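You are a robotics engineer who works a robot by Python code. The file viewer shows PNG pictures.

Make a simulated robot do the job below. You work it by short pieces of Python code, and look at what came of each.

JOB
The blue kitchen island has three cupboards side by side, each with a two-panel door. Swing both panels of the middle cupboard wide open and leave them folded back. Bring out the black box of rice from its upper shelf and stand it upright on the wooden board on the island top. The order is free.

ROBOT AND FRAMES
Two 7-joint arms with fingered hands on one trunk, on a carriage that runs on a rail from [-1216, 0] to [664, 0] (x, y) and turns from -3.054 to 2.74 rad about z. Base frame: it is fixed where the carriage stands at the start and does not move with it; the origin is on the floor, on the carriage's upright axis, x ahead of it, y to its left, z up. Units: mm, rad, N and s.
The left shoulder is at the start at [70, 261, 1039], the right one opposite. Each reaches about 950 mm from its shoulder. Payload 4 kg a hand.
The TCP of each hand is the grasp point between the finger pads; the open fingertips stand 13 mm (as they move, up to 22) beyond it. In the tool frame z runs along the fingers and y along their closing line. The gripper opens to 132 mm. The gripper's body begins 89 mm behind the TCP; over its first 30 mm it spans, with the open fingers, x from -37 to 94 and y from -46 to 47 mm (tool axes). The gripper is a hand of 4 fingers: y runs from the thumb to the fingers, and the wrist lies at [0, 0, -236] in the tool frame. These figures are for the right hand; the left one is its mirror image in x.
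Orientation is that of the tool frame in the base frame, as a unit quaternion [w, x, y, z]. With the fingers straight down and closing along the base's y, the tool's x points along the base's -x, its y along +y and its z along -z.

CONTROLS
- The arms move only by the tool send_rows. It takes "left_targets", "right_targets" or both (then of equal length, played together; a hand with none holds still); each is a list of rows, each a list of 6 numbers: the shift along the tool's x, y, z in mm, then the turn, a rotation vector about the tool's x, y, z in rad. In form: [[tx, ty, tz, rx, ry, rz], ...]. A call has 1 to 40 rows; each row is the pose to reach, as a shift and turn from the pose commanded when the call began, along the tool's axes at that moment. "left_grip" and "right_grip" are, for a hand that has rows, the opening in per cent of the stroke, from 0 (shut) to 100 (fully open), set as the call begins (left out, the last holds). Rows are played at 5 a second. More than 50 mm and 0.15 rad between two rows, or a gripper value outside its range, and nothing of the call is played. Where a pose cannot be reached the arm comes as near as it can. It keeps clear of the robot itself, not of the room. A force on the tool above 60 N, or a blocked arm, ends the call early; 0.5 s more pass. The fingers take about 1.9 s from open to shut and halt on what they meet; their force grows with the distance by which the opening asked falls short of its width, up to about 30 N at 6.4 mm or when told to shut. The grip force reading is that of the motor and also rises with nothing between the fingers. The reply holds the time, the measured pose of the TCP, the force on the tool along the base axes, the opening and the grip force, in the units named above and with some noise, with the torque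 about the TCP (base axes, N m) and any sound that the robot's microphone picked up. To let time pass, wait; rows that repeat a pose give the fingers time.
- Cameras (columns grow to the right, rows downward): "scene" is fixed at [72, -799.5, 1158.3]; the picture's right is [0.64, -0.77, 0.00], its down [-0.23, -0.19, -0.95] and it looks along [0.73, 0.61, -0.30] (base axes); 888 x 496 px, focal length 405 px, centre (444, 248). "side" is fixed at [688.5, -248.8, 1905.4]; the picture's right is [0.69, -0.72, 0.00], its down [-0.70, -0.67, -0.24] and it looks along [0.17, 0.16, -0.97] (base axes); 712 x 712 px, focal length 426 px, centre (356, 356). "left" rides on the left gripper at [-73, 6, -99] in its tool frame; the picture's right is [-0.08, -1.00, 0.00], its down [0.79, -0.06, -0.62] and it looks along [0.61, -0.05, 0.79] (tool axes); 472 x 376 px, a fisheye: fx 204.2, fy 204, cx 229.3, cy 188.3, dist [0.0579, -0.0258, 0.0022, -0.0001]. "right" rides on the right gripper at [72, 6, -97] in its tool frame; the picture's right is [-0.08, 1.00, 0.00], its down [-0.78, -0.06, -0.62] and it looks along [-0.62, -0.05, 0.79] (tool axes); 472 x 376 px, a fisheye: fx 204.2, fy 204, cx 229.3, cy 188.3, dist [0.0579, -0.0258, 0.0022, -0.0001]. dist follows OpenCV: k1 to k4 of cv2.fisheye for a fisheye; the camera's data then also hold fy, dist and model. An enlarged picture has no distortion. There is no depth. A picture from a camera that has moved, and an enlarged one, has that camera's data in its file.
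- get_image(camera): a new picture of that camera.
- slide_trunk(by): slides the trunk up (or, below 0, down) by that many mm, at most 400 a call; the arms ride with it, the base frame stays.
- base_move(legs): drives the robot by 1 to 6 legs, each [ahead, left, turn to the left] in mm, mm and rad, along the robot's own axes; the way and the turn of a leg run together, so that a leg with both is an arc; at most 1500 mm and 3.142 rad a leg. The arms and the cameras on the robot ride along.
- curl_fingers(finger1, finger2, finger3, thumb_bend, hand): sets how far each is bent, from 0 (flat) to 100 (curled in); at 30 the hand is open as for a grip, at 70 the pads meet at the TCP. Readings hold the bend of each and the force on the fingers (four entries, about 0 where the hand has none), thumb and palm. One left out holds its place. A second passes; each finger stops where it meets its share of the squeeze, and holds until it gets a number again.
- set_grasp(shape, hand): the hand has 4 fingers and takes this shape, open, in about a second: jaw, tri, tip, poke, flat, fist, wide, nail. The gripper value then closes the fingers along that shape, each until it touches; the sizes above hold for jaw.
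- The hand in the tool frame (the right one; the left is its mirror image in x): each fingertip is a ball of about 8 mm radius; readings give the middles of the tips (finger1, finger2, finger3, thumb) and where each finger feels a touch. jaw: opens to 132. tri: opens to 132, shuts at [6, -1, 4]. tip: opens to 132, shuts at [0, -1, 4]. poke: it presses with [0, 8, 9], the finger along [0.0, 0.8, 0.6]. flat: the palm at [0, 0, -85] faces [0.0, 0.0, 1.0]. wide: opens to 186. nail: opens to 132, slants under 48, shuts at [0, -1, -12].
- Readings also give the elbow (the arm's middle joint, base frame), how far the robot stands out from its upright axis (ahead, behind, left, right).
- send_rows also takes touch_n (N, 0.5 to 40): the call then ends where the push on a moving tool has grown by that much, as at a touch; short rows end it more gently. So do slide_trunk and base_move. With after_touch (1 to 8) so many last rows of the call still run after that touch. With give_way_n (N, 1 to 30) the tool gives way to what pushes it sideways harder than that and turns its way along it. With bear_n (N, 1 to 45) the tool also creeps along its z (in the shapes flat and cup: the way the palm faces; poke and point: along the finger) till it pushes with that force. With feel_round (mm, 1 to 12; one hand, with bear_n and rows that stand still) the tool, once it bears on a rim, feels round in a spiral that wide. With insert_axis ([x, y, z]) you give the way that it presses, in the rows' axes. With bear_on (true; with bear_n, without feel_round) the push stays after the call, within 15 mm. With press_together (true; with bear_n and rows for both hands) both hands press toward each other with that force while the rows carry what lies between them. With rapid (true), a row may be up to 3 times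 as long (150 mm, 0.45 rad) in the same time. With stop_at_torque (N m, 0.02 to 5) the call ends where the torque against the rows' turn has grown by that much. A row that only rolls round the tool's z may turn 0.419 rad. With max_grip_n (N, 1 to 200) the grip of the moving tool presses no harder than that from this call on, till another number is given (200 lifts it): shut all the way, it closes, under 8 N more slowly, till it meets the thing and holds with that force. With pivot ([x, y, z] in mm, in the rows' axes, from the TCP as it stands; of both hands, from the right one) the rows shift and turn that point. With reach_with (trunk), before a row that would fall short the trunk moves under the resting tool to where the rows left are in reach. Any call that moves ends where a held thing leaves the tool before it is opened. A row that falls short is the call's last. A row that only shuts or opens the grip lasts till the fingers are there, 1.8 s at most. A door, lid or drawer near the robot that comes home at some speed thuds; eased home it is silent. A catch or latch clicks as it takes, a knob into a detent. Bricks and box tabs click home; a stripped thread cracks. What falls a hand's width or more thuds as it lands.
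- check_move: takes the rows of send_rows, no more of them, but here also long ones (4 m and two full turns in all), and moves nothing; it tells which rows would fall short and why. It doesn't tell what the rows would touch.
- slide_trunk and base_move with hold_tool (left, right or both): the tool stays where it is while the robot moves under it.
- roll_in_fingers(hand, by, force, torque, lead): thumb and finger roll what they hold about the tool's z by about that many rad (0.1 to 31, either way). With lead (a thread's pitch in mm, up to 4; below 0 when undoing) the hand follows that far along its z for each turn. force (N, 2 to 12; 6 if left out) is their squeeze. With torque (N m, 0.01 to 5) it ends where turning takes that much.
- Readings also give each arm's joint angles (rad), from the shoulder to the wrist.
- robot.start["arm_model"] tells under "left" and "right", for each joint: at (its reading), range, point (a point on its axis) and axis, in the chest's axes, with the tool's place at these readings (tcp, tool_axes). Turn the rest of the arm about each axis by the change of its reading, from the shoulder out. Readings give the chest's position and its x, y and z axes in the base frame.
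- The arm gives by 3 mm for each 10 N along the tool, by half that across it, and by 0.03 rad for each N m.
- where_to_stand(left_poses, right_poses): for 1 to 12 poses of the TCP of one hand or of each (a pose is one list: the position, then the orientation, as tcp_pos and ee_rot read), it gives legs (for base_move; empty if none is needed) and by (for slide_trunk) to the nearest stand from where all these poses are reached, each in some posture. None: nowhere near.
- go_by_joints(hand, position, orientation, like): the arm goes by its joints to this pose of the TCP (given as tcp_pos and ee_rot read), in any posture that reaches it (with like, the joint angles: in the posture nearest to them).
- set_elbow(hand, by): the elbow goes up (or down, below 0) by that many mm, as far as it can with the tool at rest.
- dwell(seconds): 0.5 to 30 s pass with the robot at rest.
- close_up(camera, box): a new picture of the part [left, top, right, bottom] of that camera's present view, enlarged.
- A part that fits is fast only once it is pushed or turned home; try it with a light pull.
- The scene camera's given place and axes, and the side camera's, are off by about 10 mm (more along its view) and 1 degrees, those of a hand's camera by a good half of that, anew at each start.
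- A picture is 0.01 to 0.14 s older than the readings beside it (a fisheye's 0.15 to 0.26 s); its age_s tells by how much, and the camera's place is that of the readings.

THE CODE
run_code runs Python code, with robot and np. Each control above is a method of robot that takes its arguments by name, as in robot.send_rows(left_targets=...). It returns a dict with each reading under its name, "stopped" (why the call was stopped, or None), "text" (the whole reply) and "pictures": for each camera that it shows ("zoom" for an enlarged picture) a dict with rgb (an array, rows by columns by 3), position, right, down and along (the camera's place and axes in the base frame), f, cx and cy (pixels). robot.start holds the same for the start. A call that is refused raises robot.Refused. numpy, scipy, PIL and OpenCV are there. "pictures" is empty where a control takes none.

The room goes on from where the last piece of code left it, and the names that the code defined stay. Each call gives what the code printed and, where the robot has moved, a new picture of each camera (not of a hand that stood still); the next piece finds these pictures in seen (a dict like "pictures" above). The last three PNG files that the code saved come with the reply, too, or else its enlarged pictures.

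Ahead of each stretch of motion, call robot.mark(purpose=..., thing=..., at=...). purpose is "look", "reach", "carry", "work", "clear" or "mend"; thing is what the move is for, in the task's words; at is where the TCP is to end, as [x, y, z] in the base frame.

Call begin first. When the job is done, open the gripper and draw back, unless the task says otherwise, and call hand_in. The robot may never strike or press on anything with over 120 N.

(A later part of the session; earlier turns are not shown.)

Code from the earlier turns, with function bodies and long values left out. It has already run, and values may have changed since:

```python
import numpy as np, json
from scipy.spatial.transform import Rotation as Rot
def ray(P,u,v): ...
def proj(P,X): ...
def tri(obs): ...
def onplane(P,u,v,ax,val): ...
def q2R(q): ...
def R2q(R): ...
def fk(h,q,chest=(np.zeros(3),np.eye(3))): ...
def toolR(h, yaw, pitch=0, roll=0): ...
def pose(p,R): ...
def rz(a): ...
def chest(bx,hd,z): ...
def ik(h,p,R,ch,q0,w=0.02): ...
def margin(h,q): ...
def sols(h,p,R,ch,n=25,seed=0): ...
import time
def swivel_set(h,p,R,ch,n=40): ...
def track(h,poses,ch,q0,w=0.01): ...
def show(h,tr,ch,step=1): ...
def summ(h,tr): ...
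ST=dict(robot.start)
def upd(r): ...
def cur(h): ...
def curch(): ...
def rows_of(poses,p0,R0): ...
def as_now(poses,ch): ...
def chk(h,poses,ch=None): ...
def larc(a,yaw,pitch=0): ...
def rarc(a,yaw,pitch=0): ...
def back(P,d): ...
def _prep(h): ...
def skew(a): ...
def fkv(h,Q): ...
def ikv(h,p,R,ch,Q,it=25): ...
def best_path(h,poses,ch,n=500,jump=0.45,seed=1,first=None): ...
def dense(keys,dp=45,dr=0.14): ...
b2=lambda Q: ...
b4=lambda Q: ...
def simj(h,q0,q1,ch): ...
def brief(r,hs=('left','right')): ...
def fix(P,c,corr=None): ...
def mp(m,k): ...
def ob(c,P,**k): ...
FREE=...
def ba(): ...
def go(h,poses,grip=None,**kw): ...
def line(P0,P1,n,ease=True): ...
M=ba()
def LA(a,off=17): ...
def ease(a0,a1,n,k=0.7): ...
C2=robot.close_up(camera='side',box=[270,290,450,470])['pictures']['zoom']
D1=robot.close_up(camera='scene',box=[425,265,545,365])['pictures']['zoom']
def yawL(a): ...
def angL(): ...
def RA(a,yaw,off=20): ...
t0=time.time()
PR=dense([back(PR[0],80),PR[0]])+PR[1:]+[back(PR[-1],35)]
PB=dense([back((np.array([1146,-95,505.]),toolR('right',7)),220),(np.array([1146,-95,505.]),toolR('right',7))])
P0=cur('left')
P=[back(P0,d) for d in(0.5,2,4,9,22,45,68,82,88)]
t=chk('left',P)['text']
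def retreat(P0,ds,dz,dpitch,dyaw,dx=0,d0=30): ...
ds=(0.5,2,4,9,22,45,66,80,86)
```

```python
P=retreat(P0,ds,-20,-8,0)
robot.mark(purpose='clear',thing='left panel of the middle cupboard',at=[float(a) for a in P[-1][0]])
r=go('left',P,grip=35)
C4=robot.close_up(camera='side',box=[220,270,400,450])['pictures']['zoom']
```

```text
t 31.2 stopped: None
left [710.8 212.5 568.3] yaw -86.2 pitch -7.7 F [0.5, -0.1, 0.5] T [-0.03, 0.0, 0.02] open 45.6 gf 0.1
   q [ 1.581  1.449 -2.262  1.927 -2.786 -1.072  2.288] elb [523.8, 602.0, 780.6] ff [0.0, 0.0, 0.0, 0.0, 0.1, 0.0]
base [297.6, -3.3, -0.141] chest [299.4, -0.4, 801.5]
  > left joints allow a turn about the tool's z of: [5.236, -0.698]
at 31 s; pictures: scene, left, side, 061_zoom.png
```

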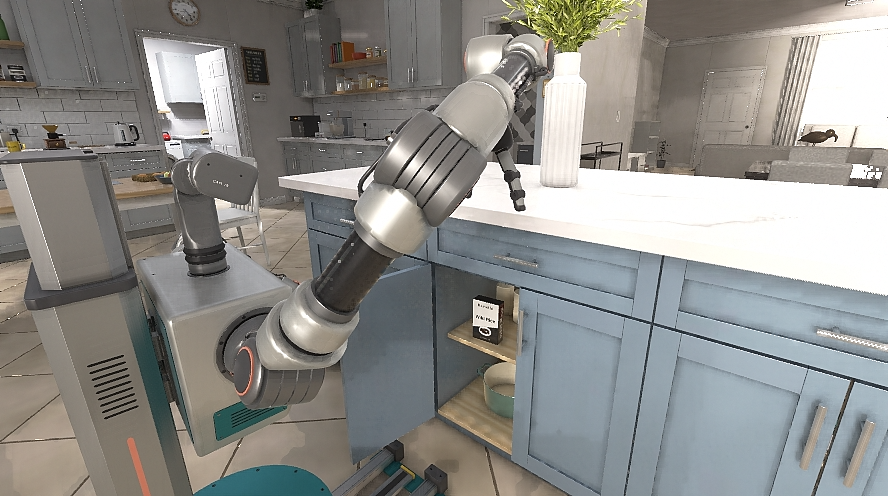

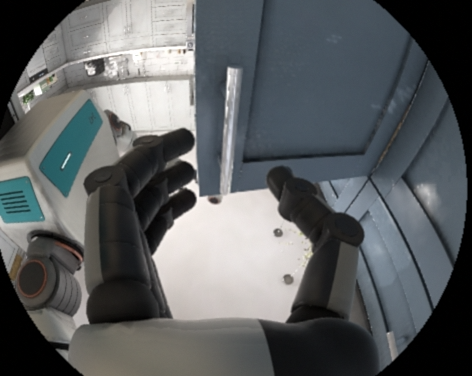

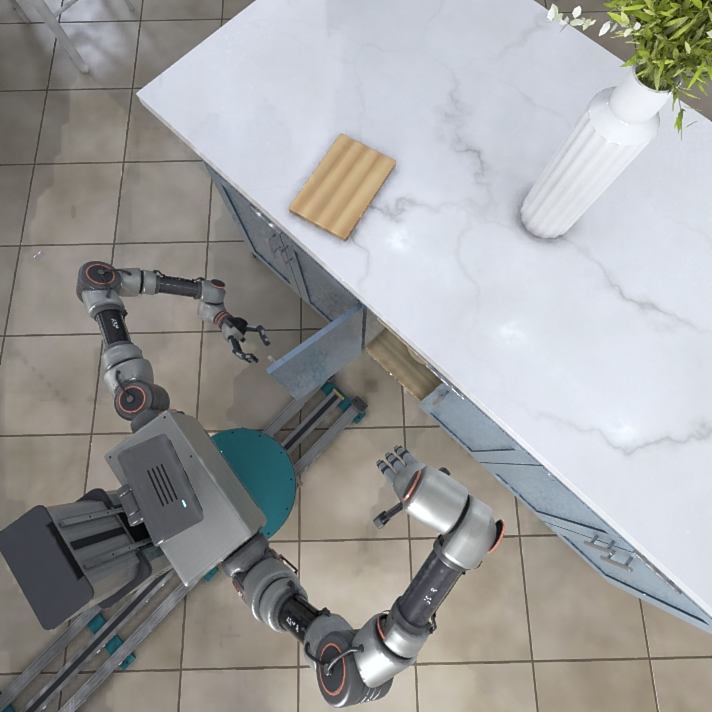

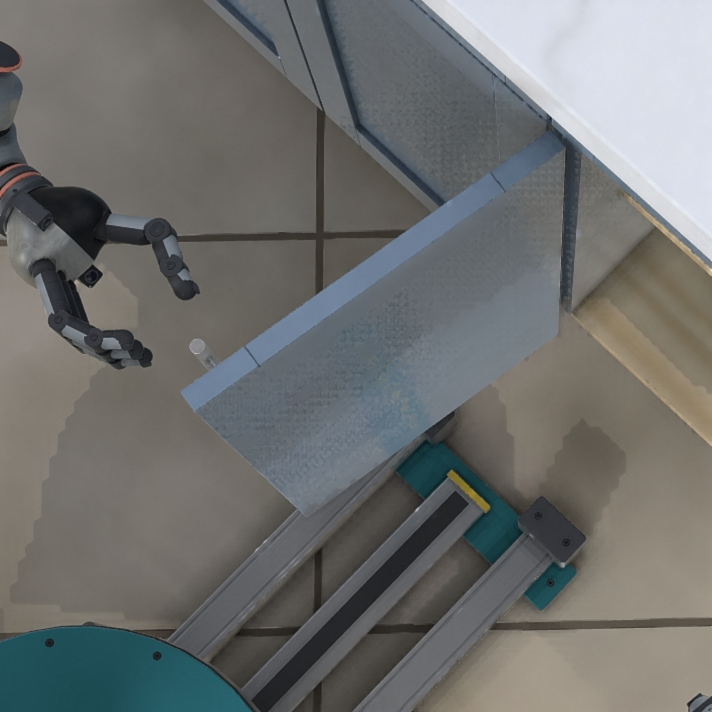

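```python
preR=(np.array([835,-325,595.]),toolR('right',3))
qR,e,r_=ik('right',*preR,curch(),[0.04,0.39,-0.45,2.08,-0.58,-0.58,2.47]);print(qR,e)
simj('right',ST['right_joint angles'],qR,curch())
robot.mark(purpose='reach',thing='handle of the right panel of the middle cupboard',at=[981,-310,588])
try:
    r=upd(robot.go_by_joints(hand='right',position=[float(a) for a in preR[0]],orientation=R2q(preR[1]),like=[float(a) for a in qR]));brief(r,['right'])
except robot.Refused as e: print('refused',e)
```

```text
[-0.096  0.509 -0.392  2.219 -0.541 -0.53   2.489] 0.01634623338966197
[ 722. -366. 1006.] dev 0 elb [ 443. -474. 1094.] wr [ 722. -366. 1243.]
[ 749. -426.  958.] dev 66 elb [ 412. -534. 1053.] wr [ 711. -469. 1188.]
[ 771. -473.  903.] dev 120 elb [ 382. -582.  999.] wr [ 695. -553. 1112.]
[ 789. -505.  845.] dev 157 elb [ 353. -618.  934.] wr [ 675. -612. 1022.]
[ 804. -519.  786.] dev 176 elb [ 328. -638.  863.] wr [ 656. -642.  924.]
[ 817. -517.  731.] dev 179 elb [ 308. -641.  786.] wr [ 640. -642.  826.]
[ 827. -500.  683.] dev 167 elb [ 294. -629.  710.] wr [ 627. -614.  737.]
[ 835. -470.  645.] dev 140 elb [ 287. -601.  636.] wr [ 618. -561.  665.]
[ 840. -429.  617.] dev 103 elb [ 287. -558.  569.] wr [ 612. -492.  616.]
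[ 840. -380.  600.] dev 55 elb [ 293. -503.  513.] wr [ 606. -414.  593.]
[ 835. -325.  595.] dev 0 elb [ 305. -438.  469.] wr [ 599. -337.  595.]
t 36.2 stopped: None
right [ 835.1 -326.3  595. ] yaw 3.2 pitch -0.0 F [-0.7, 1.0, 0.0] T [0.02, 0.01, -0.01] open 132.1 gf 0.0
   q [ 1.253  1.134 -1.761  2.424  2.597  1.162  0.225] elb [459.5, -613.8, 737.7] ff [0.0, 0.0, 0.0, 0.0, 0.2, 0.0]
base [297.6, -3.3, -0.141] chest [299.3, -0.0, 801.5]
at 36 s; pictures: scene, right, side
```

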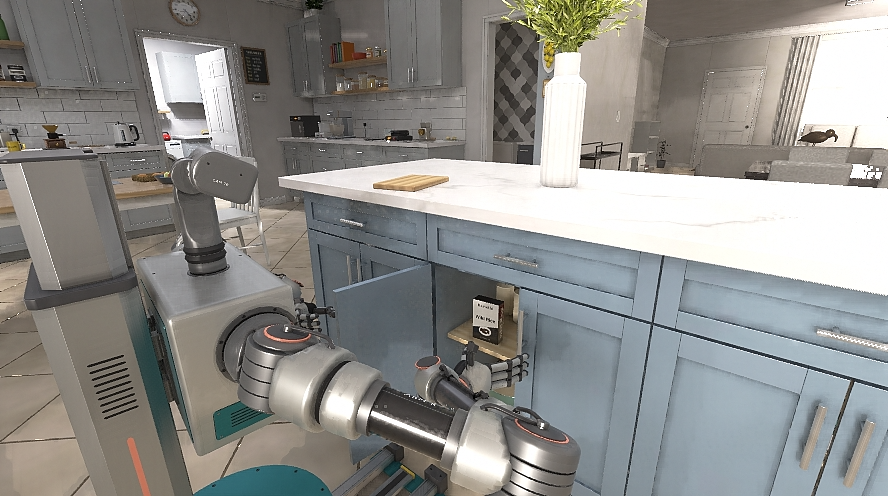

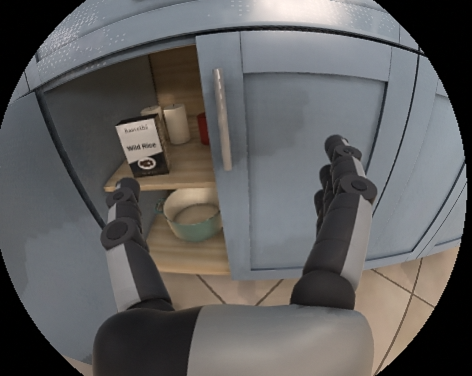

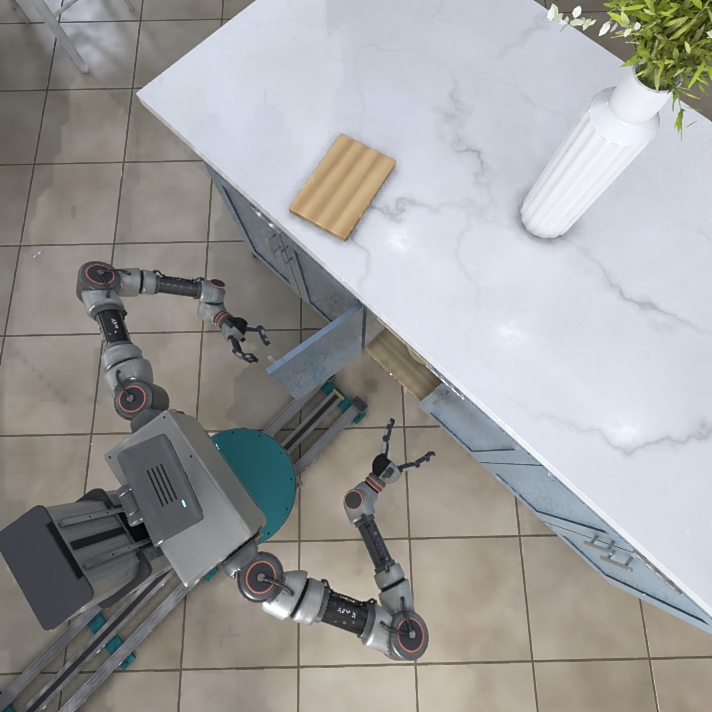

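```python
S3=dict(seen)
E1=robot.close_up(camera='right',box=[170,20,290,190])['pictures']['zoom']
E2=robot.close_up(camera='right',box=[100,90,215,205])['pictures']['zoom']
print({n:proj(fix(E1,'right'),mp(M,n)).round() for n in['Rt','Rb','St','Rpu']})
G0=RA(0,0,5)
for yw in([0,10,45],[0,18,52],[0,5,38],[0,25,45],[0,30,60]):
    PR=[RA(a,np.interp(a,[0,45,100],yw)) for a in np.linspace(3,100,25)]
    print(yw,chk('right',[back(G0,50),G0]+PR+[back(PR[-1],45)])['text'].split('\n')[0])
```

```text
{'Rt': array([202., 184.]), 'Rb': array([229., 427.]), 'St': array([136.,  65.]), 'Rpu': array([215., 234.])}
[0, 10, 45] every row is in reach
[0, 18, 52] every row is in reach
[0, 5, 38] every row is in reach
[0, 25, 45] every row is in reach
[0, 30, 60] right hand would fall short: row 28 (row 28: joint 6 at its end (1 is at the shoulder); short by 39.0 mm and 0.0 rad; the last pose is in reach with the trunk moved by -150.0 mm; with reach_with the robot looks for a place from which the rows are in reach)
at 36 s; pictures: scene, side, 065_zoom.png, 066_zoom.png
```

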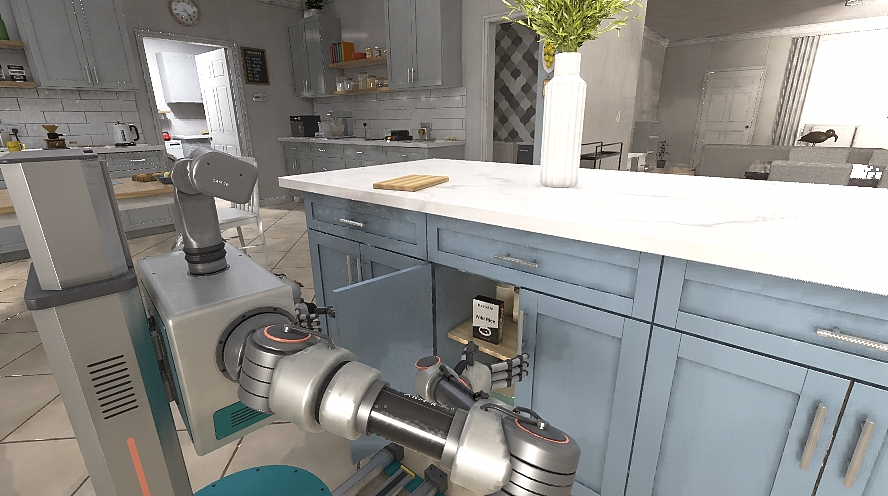

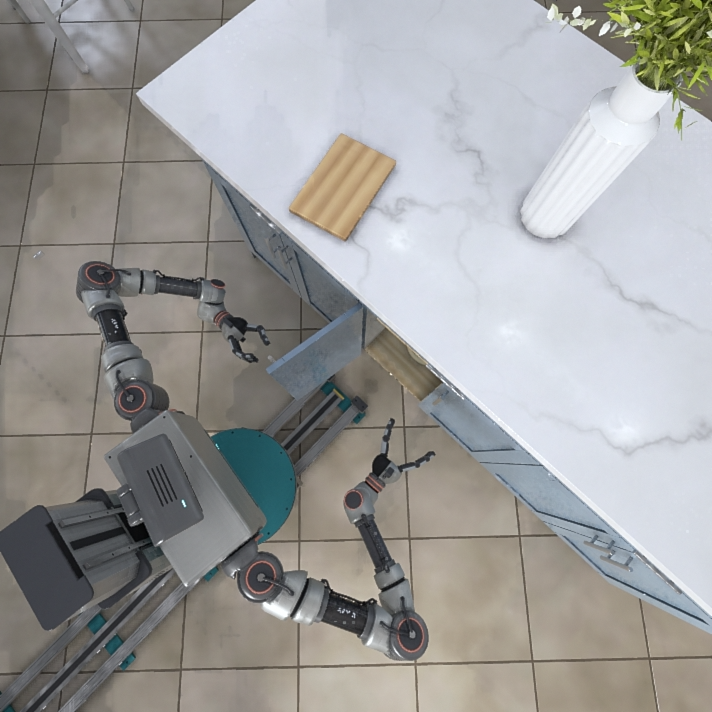

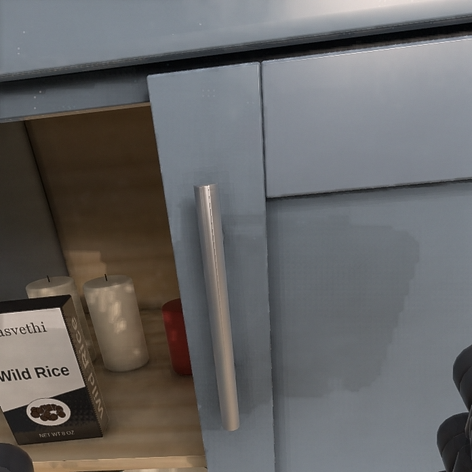

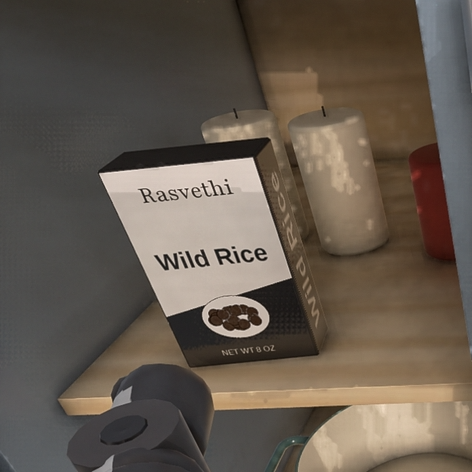

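```python
ob('right',E1,Rt=(205,186),Rb=(232,426))
FREE.update({'xFLb':[('scene',D1,383,359),('right',E2,189,367)],'xFRb':[('scene',D1,507,398),('right',E2,318,354)],'xFLt':[('scene',D1,385,169),('right',E2,98,172)],'xFRt':[('scene',D1,512,201),('right',E2,255,156)],
 'xBRt':[('scene',D1,540,180),('right',E2,270,138)],'xBLt':[('scene',D1,412,148),('right',E2,125,152)],'shelf':[('scene',D1,260,338),('right',E2,58,399),('side',C2,424,113)]})
M=ba()
g=(mp(M,'Rt')+mp(M,'Rb'))/2;print(g)
G0=(np.array([g[0]+6,g[1]-0.5,588.]),toolR('right',0))
robot.mark(purpose='reach',thing='handle of the right panel of the middle cupboard',at=[float(a) for a in G0[0]])
P=line(cur('right'),back(G0,45),5)[:-1]+[back(G0,d) for d in(40,22,9,2,0)]
assert np.linalg.norm(g-[977,-310,588])<5
r=go('right',P,grip=30);print(r['right_fingertips'])
if not r['stopped'] and np.linalg.norm(r['right_force'])<4 and max(r['right_finger forces'])<2:
    r=upd(robot.send_rows(right_targets=[[0]*6],right_grip=0));brief(r,['right']);print(r['right_fingertips'])
C5=robot.close_up(camera='side',box=[385,360,465,440])['pictures']['zoom']
```

```text
scene [-0.963  7.97  33.808  0.001  0.005  0.012]
side [-0.105 -1.203 12.605 -0.01  -0.005  0.002]
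left [ 3.357 -1.196 -3.03  -0.027 -0.018 -0.009]
right [  1.629  -0.047 -13.035   0.009  -0.002   0.003]
{'xh': (977.057, 1.85), 'xd': (1010.702, 2.001), 'ys': (-280.633, 0.836), 'hg': (29.671, 0.332), 'zt': (656.829, 1.644), 'zb': (519.338, 2.007), 'w': (337.599, 2.296), 'dt': (704.738, 2.038), 'db': (113.424, 5.434), 'yaw': (-0.002, 0.007), 'ps': (41.884, 0.64)} rms 0.7170533898420569 5.691749276945757
b1 [1009.656  297.572  936.36 ] [0.2, 0.2]
b2 [1047.052  135.842  935.685] [1.1, 1.1]
b3 [1295.243  192.351  937.544] [0.2, 0.2]
b4 [1258.373  353.001  939.023] [0.6, 0.6]
cc [974.709 863.221 917.961] [0.2, 0.2]
dL [ 984.858 -216.632  786.403] [0.8, 1.4, 1.2]
dR [ 984.116 -345.245  788.825] [1.8, 1.3, 0.7, 1.1]
xFLb [1104.552  -61.769  428.649] [0.3, 0.3]
xFRb [1139.056 -141.707  412.176] [0.2, 0.2]
xFLt [1123.742  -47.991  561.716] [0.1, 0.1]
xFRt [1135.681 -143.219  561.122] [0.7, 0.7]
xBRt [1177.963 -137.994  559.795] [0.1, 0.1]
xBLt [1164.779  -42.32   561.394] [0.4, 0.4]
shelf [1091.128   37.955  415.228] [1.0, 0.6, 0.9]
[ 976.986 -310.304  588.083]
t 38.5 stopped: None
right [ 984.2 -308.9  587.7] yaw 0.2 pitch -0.2 F [-0.9, 0.2, 0.2] T [0.01, -0.02, -0.01] open 38.2 gf 0.0
   q [ 1.309  0.829 -1.684  1.969  2.73   1.051  0.234] elb [558.2, -555.8, 728.3] ff [0.0, 0.0, 0.0, 0.0, 0.0, 0.0]
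base [297.6, -3.3, -0.141] chest [299.3, -0.0, 801.3]
  > right joints allow a turn about the tool's z of: [3.491, -3.84]
[[23.1, 25.2, 5.2], [-0.4, 25.5, 5.3], [-23.0, 26.4, 5.1], [0.3, -26.9, 3.0]]
t 40.9 stopped: None
right [ 984.  -311.3  587.8] yaw 0.2 pitch -0.2 F [1.2, -2.2, 1.0] T [0.01, 0.0, 0.04] open 0.2 gf 30.0
   q [ 1.309  0.829 -1.684  1.969  2.73   1.049  0.236] elb [559.5, -558.9, 727.6] ff [1.7, 0.0, 1.6, 0.0, 0.4, 0.0]
base [297.6, -3.3, -0.141] chest [299.4, -0.2, 801.4]
  > right joints allow a turn about the tool's z of: [3.491, -3.84]
[[23.1, -7.1, -1.1], [0.3, 10.0, 5.7], [-22.8, -6.7, -0.5], [0.3, -0.1, -1.3]]
at 41 s; pictures: scene, right, side, 075_zoom.png
```

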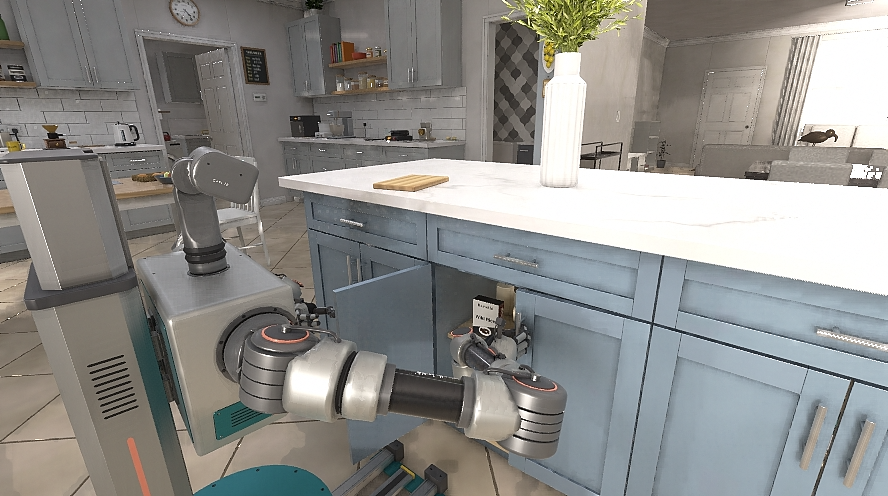

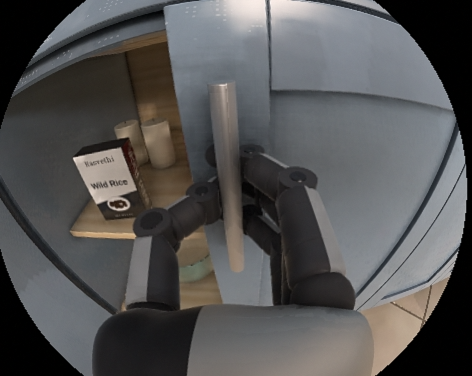

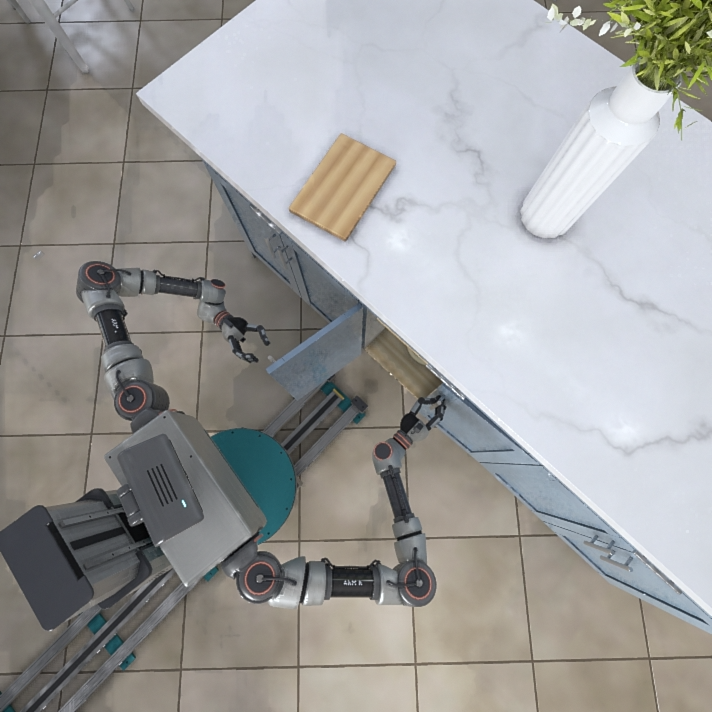

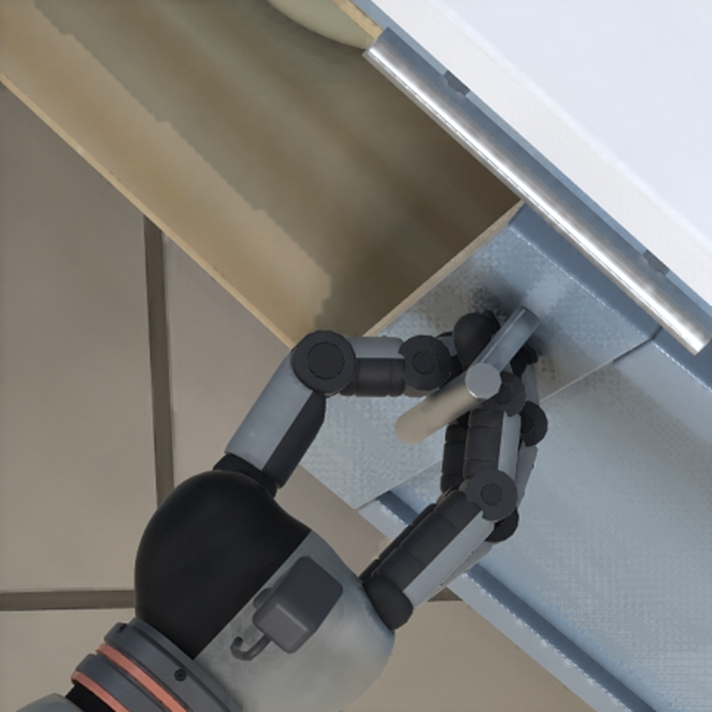

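```python
E3=robot.close_up(camera='right',box=[55,110,185,240])['pictures']['zoom']
HR=np.array([1011.3,-616.2,588.]);gR=np.array([977,-310.3,588.])
def yawR(a): return np.interp(a,[2.5,45,100,104],[0.2,19,52,53.5])
def angR():
    p,R=cur('right');b=p-R[:,2]*20-HR;g=gR-HR;return np.degrees(np.arctan2(b[1],b[0])-np.arctan2(g[1],g[0]))%360
a0=angR();print(a0,RA(a0,0)[0])
P1=[RA(a,yawR(a)) for a in ease(a0,86,26,0.6)];P2=[RA(a,yawR(a)) for a in np.linspace(86,104,7)[1:]]
t=chk('right',P1+P2)['text'];print(t)
robot.mark(purpose='work',thing='right panel of the middle cupboard',at=[float(a) for a in RA(100,52)[0]])
if t.startswith('every'):
    r=go('right',P1);print(r['right_fingertips'],angR())
    if not r['stopped'] and np.linalg.norm(r['right_force'])<12:
        r=go('right',P2,touch_n=9);print(r['right_fingertips'],angR())
C6=robot.close_up(camera='side',box=[370,440,550,620])['pictures']['zoom']
```

```text
2.422792839940815 [ 984.099 -312.023  588.   ]
every row is in reach
right fingertips at the last pose, as now bent (base frame): [[725.0, -701.0, 612.0], [742.0, -705.0, 589.0], [725.0, -701.0, 566.0], [730.0, -705.0, 589.0]]
t 46.5 stopped: None
right [ 718.4 -610.1  588.8] yaw 43.6 pitch 0.2 F [10.6, 1.6, 0.1] T [0.03, -0.01, 0.21] open 0.2 gf 30.2
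   q [ 0.925  1.581 -1.73   1.478  0.496  1.213  2.276] elb [298.4, -638.9, 781.2] ff [4.7, 0.0, 5.9, 0.0, 1.1, 0.1]
base [297.7, -3.3, -0.141] chest [299.8, -0.6, 803.0]
  > right joints allow a turn about the tool's z of: [0.698, -5.236]
[[23.3, -7.8, 0.2], [0.1, 10.8, 7.7], [-23.1, -8.2, -0.6], [0.5, 3.6, -2.4]] 85.03377762452004
t 50.5 stopped: stopped in row 6 (right hand): the force on the tool changed by as much as was asked; the commanded pose now lies on the row's line, as far along as the tool got
right [ 727.8 -684.4  588.2] yaw 52.0 pitch 0.2 F [3.2, 0.6, 2.2] T [-0.01, -0.02, 0.05] open 0.2 gf 30.0
   q [ 0.997  1.3   -1.826  0.791  0.438  1.689  2.478] elb [385.0, -629.3, 724.5] ff [4.1, 0.0, 3.6, 0.1, 5.7, 0.0]
base [297.6, -3.3, -0.141] chest [298.6, -0.9, 804.2]
  > right joints allow a turn about the tool's z of: [0.524, -5.585]
  > stopped in row 6 (right hand): the force on the tool changed by as much as was asked; the commanded pose now lies on the row's line, as far along as the tool got
[[22.9, -9.9, -0.6], [0.1, 10.8, 7.7], [-23.1, -9.1, 1.3], [-0.5, 3.1, -0.5]] 99.44805095956696
at 50 s; pictures: scene, right, side, 077_zoom.png, 081_zoom.png
```

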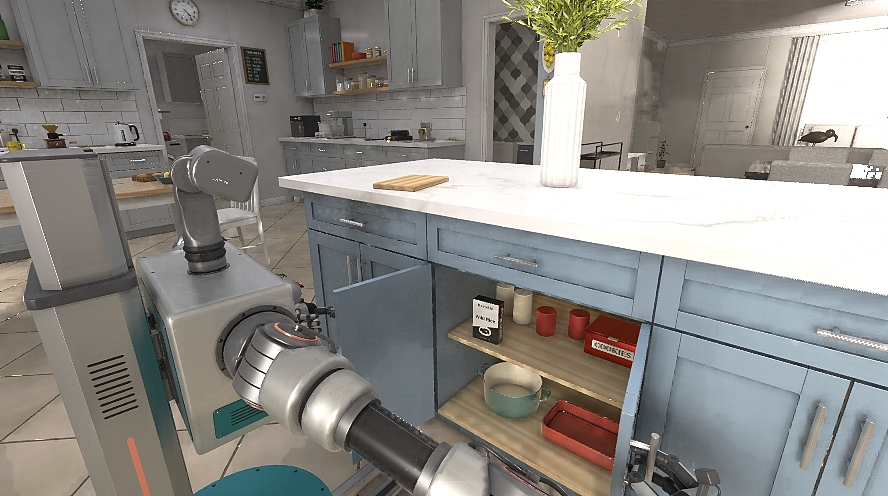

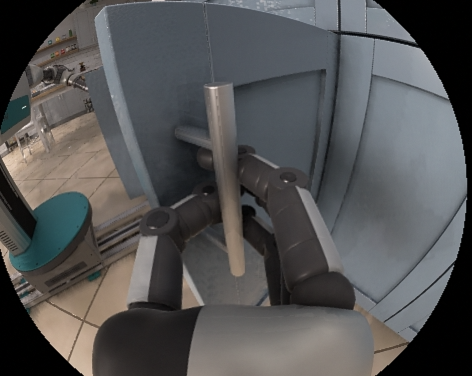

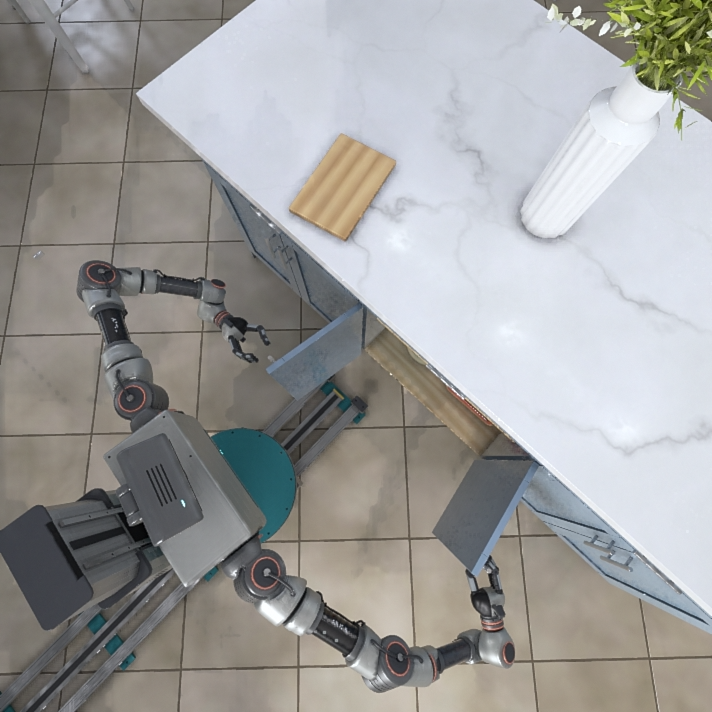

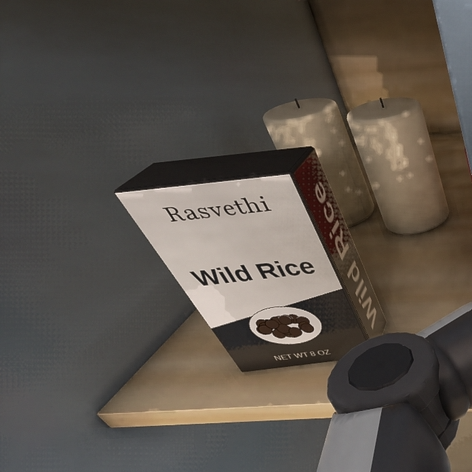

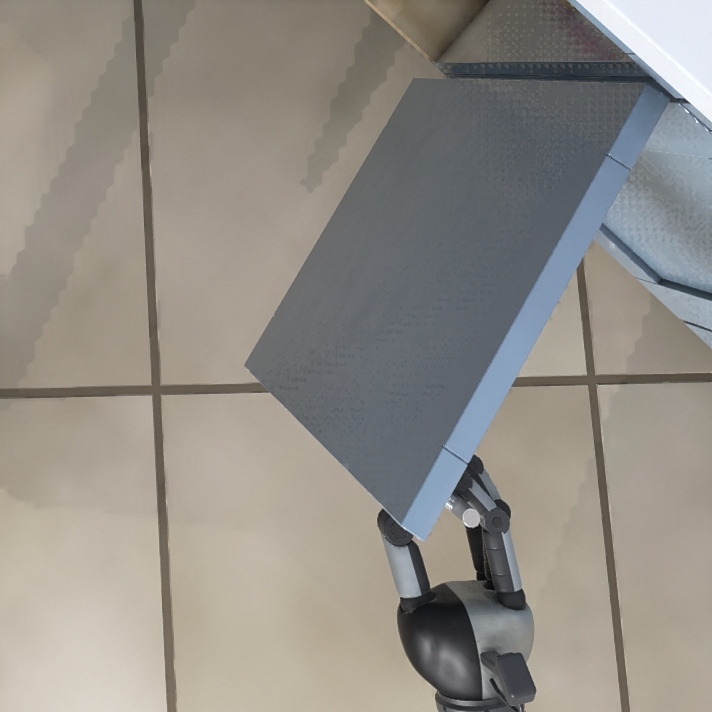

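```python
Pc=fix(C6,'side');o=onplane(Pc,425,541,2,704.7);m_=onplane(Pc,630,169,2,704.7);d=o-m_;print(o,m_,onplane(Pc,399,525,2,704.7),'angle',np.degrees(np.arctan2(-d[0],d[1]))%360)
for k,uv in dict(xFLt=(115,192),xFRt=(291,172),xBRt=(314,147),xBLt=(154,163),xFLb=(242,372),shelf=(97,413)).items(): FREE[k].append(('right',E3,*uv))
M=ba()
X={k:tri([(fix(P,c),u,v) for c,P,u,v in L])[0] for k,L in FREE.items()}
bc=(X['xFLt']+X['xFRt']+X['xBRt']+X['xBLt'])/4;e=(X['xFLt']-X['xFRt']+X['xBLt']-X['xBRt'])/2;byaw=np.degrees(np.arctan2(-e[0],e[1]));print(bc,np.linalg.norm(e),byaw)
from scipy.interpolate import PchipInterpolator,CubicSpline
def spline(keys,h,step=38,ends=(True,True),pitch=0):
    K=np.array(keys,float);d=np.r_[0,np.cumsum(np.maximum(np.linalg.norm(np.diff(K[:,:3],axis=0),axis=1),np.abs(np.diff(K[:,3]))*5))]
    f=PchipInterpolator(d,K,axis=0);n=int(np.ceil(d[-1]/step*1.25));w=np.ones(n)
    if ends[0]:w[:2]=[0.35,0.75]
    if ends[1]:w[-3:]=[0.8,0.55,0.25]
    s=np.cumsum(w)/w.sum()*d[-1];return [(k[:3],toolR(h,k[3],k[4] if len(k)>4 else pitch)) for k in f(s)]
p0,R0=cur('right')
REL=[(p0+R0@np.array([0,y,z]),R0) for y,z in[(1,-.5),(3,-2),(5,-4),(6,-8),(6,-18),(6,-35)]]
k0=list(REL[-1][0])+[52]
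ROUND=spline([k0,[672,-742,588,50],[625,-725,588,48],[606,-660,586,44],[625,-555,580,36]],'right',ends=(False,False))
GB=(np.array([bc[0],bc[1],505]),toolR('right',byaw))
pb=back(GB,120)[0]
TO=spline([[625,-555,580,36],[700,-400,560,26],[830,-225,530,14],[940,-128,510,9],list(pb)+[byaw]],'right',ends=(False,True))
print(len(REL+ROUND),len(TO))
print(chk('right',REL+ROUND)['text'])
print(chk('right',REL[1::2]+ROUND+TO+[GB])['text'])
```

```text
[ 682.409 -672.863  704.7  ] [ 954.899 -625.095  704.7  ] [ 678.117 -654.641  704.7  ] angle 99.94289176211937
scene [-2.186  7.82  32.368  0.002  0.006  0.012]
side [-1.282 -1.183  6.895 -0.009 -0.005  0.004]
left [ 3.713 -0.837 -2.347 -0.027 -0.018 -0.009]
right [  0.675  -1.586 -15.063   0.006  -0.      0.008]
{'xh': (977.816, 1.834), 'xd': (1011.605, 1.962), 'ys': (-280.455, 0.796), 'hg': (29.73, 0.322), 'zt': (657.969, 1.724), 'zb': (520.112, 2.052), 'w': (338.161, 2.168), 'dt': (705.989, 2.097), 'db': (115.313, 5.442), 'yaw': (-0.005, 0.007), 'ps': (41.933, 0.637)} rms 0.7545874740675839 5.603163792033229
b1 [1012.072  300.147  937.847] [0.0, 0.0]
b2 [1049.169  137.528  937.171] [1.1, 1.1]
b3 [1298.631  193.969  939.276] [0.4, 0.4]
b4 [1262.088  355.534  940.738] [0.5, 0.5]
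cc [978.454 869.069 919.49 ] [0.0, 0.0]
dL [ 985.794 -216.592  787.903] [1.2, 1.6, 1.1]
dR [ 984.503 -345.609  790.084] [1.7, 0.8, 0.8, 1.6]
xFLb [1126.155  -46.679  415.079] [0.6, 1.6, 1.3]
xFRb [1147.979 -136.888  407.441] [0.1, 0.1]
xFLt [1129.749  -44.382  560.344] [0.1, 1.4, 1.3]
xFRt [1139.994 -141.586  560.288] [1.2, 0.7, 1.3]
xBRt [1182.047 -136.466  558.857] [0.5, 1.0, 1.5]
xBLt [1169.469  -39.746  560.579] [0.4, 1.1, 1.2]
shelf [1093.787   39.518  414.926] [1.3, 1.1, 1.0, 1.5]
[1155.315  -90.545  560.017] 97.63527296230484 6.712202180683027
15 22
right hand would fall short: row 7 (row 7: joint 6 at its end (1 is at the shoulder); short by 5.0 mm and 0.0 rad; another posture of the arm reaches the last pose; with reach_with the robot looks for a place from which the rows are in reach)
right fingertips at the last pose, as now bent (base frame): [[619.0, -548.0, 602.0], [638.0, -560.0, 579.0], [620.0, -548.0, 556.0], [626.0, -559.0, 579.0]]
right hand would fall short: row 4 (row 4: joint 6 at its end (1 is at the shoulder); short by 4.0 mm and 0.0 rad; another posture of the arm reaches the last pose; with reach_with the robot looks for a place from which the rows are in reach)
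right fingertips at the last pose, as now bent (base frame): [[1155.0, -83.0, 529.0], [1165.0, -102.0, 506.0], [1156.0, -83.0, 483.0], [1155.0, -95.0, 506.0]]
at 50 s; pictures: scene, side
```

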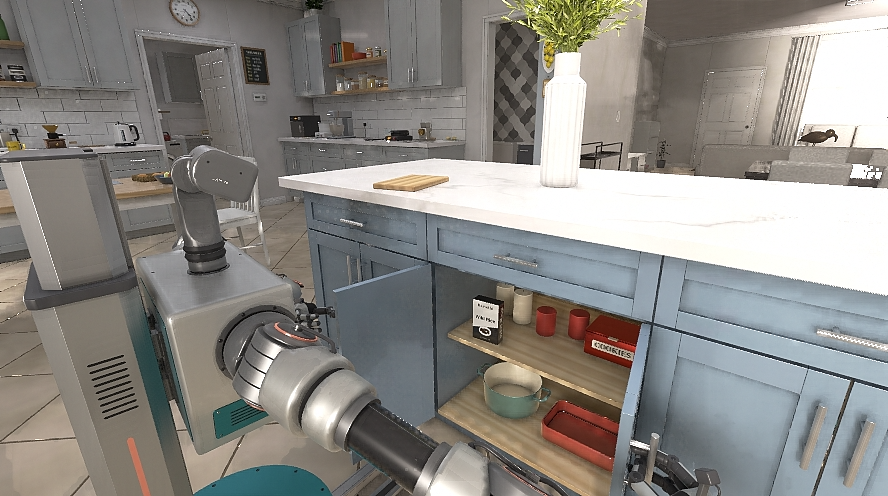

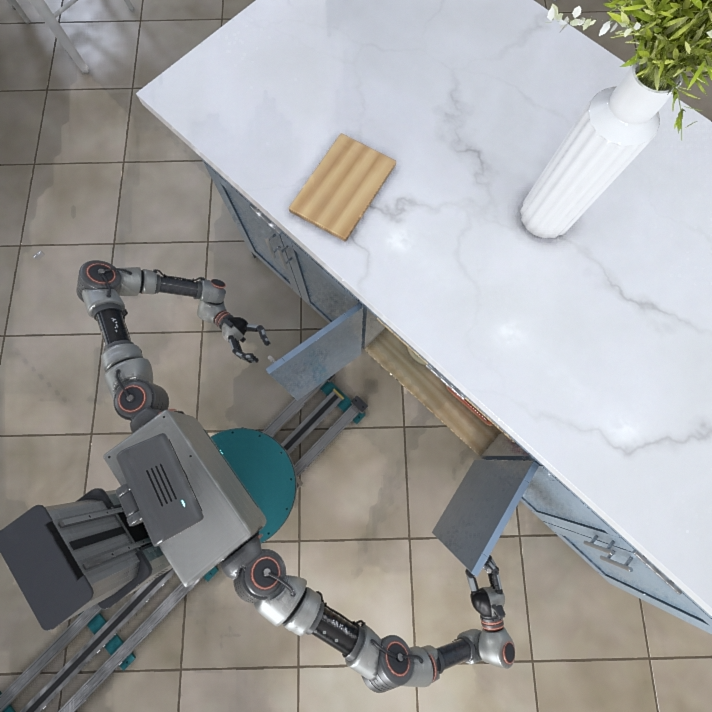

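```python
ROUND=spline([k0,[675,-738,588,47],[628,-722,588,43],[606,-660,586,41],[625,-555,580,35]],'right',ends=(False,False))
ROUND=ROUND[:-1]+line(ROUND[-2],ROUND[-1],2)
t=chk('right',REL+ROUND)['text'];print(t)
def door_clear(P,op):
    p,R=P;a=np.array([682.4,-672.9]);b=np.array([678.1,-654.6]);u=np.array([0.985,0.173]);n=np.array([-0.173,0.985]);o=[]
    for y,z,rad in[(op/2+8,4,9),(op/2+18,-18,10),(op/4+38,-43,11),(35,-90,15)]:
        for s in(1,-1):
            q=(p+R@np.array([0,s*y,z]))[:2]-a;l,m=q@u,q@n
            o.append(np.hypot(max(-l,0),max(-m,m-19,0))-rad)
    return round(min(o))
print([door_clear(P,32) for P in REL+ROUND])
if t.startswith('every'):
    robot.mark(purpose='clear',thing='right panel of the middle cupboard',at=[float(a) for a in ROUND[-1][0]])
    r=go('right',REL+ROUND,grip=24)
    C7=robot.close_up(camera='side',box=[370,440,550,620])['pictures']['zoom']
```

```text
every row is in reach
right fingertips at the last pose, as now bent (base frame): [[620.0, -548.0, 602.0], [638.0, -560.0, 579.0], [620.0, -548.0, 556.0], [626.0, -559.0, 579.0]]
[-9, -7, -4, -1, 6, 18, 36, 49, 64, 56, 49, 45, 49, 57, 60, 62]
t 54.1 stopped: None
right [ 625.3 -556.8  578.5] yaw 35.0 pitch -0.2 F [-0.3, -0.3, -0.5] T [0.03, 0.0, -0.05] open 32.3 gf 0.0
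   q [ 0.808  1.836 -1.845  1.943  0.705  1.098  1.88 ] elb [221.7, -625.4, 841.1] ff [0.1, 0.0, 0.1, 0.0, 0.0, 0.1]
base [297.6, -3.3, -0.141] chest [299.9, -0.4, 800.8]
  > right joints allow a turn about the tool's z of: [1.222, -5.411]
at 54 s; pictures: scene, right, side, 088_zoom.png
```

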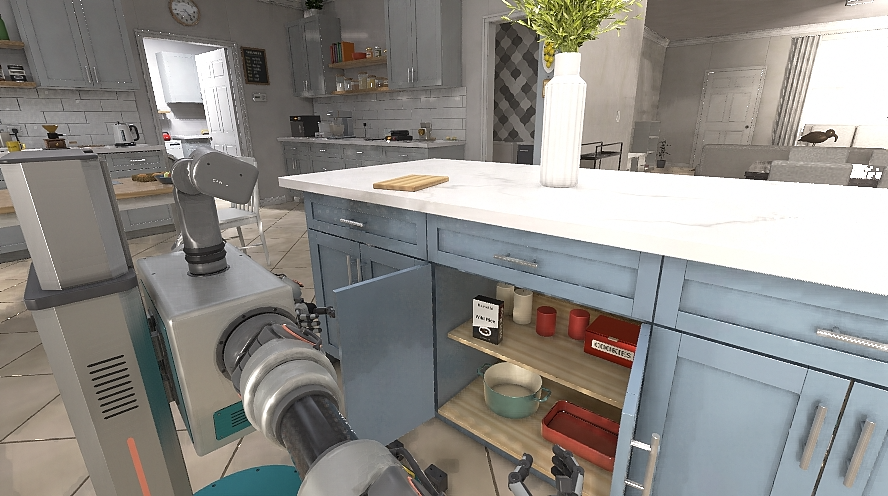

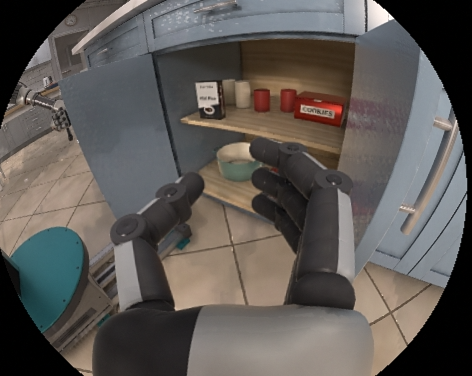

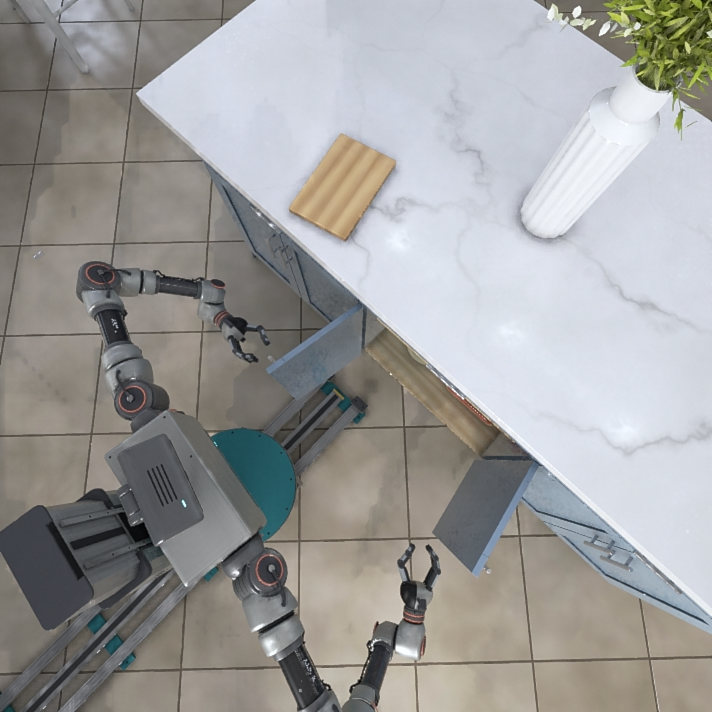

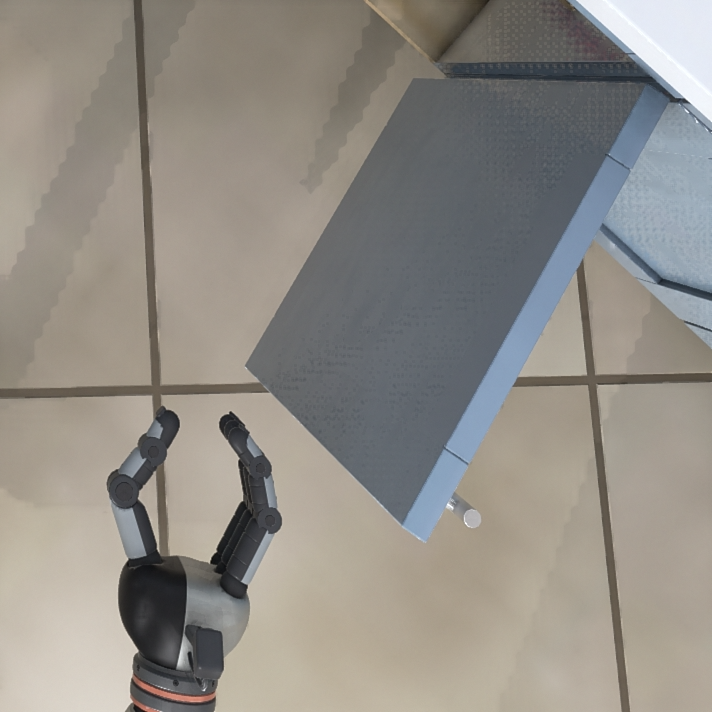

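```python
pb=back(GB,85)[0];p0,R0=cur('right')
TO=spline([list(p0)+[35],[705,-405,560,26],[830,-228,530,14],[960,-125,510,8],list(pb)+[byaw]],'right',step=40)
up=np.array([0,0,20.])
OUT=[(GB[0]+up,GB[1]),(back(GB,280)[0]+up,GB[1])]
print(len(TO),chk('right',TO+[GB]+OUT)['text'])
robot.mark(purpose='reach',thing='black box of rice',at=[float(a) for a in GB[0]])
r=go('right',TO,grip=91);print(r['right_fingertips'])
F1=robot.close_up(camera='right',box=[120,70,340,290])['pictures']['zoom']
F2=robot.close_up(camera='scene',box=[425,280,535,375])['pictures']['zoom']
```

```text
21 every row is in reach
right fingertips at the last pose, as now bent (base frame): [[885.0, -145.0, 549.0], [885.0, -146.0, 526.0], [885.0, -146.0, 503.0], [877.0, -96.0, 526.0]]
t 58.7 stopped: None
right [1072.   -97.9  505.8] yaw 6.5 pitch -0.1 F [0.6, 0.6, 0.0] T [0.0, -0.02, 0.01] open 119.6 gf 0.0
   q [ 1.133  0.251 -1.609  1.403  2.592  0.965  0.255] elb [652.3, -375.4, 649.9] ff [0.0, 0.1, 0.1, 0.1, 0.0, 0.0]
base [297.6, -3.3, -0.141] chest [298.3, 0.2, 805.8]
  > right joints allow a turn about the tool's z of: [4.189, -3.665]
[[23.3, 67.5, 5.0], [0.0, 67.6, 5.1], [-23.1, 68.0, 5.2], [-0.1, -69.5, 4.6]]
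at 59 s; pictures: scene, right, side, 092_zoom.png, 093_zoom.png
```

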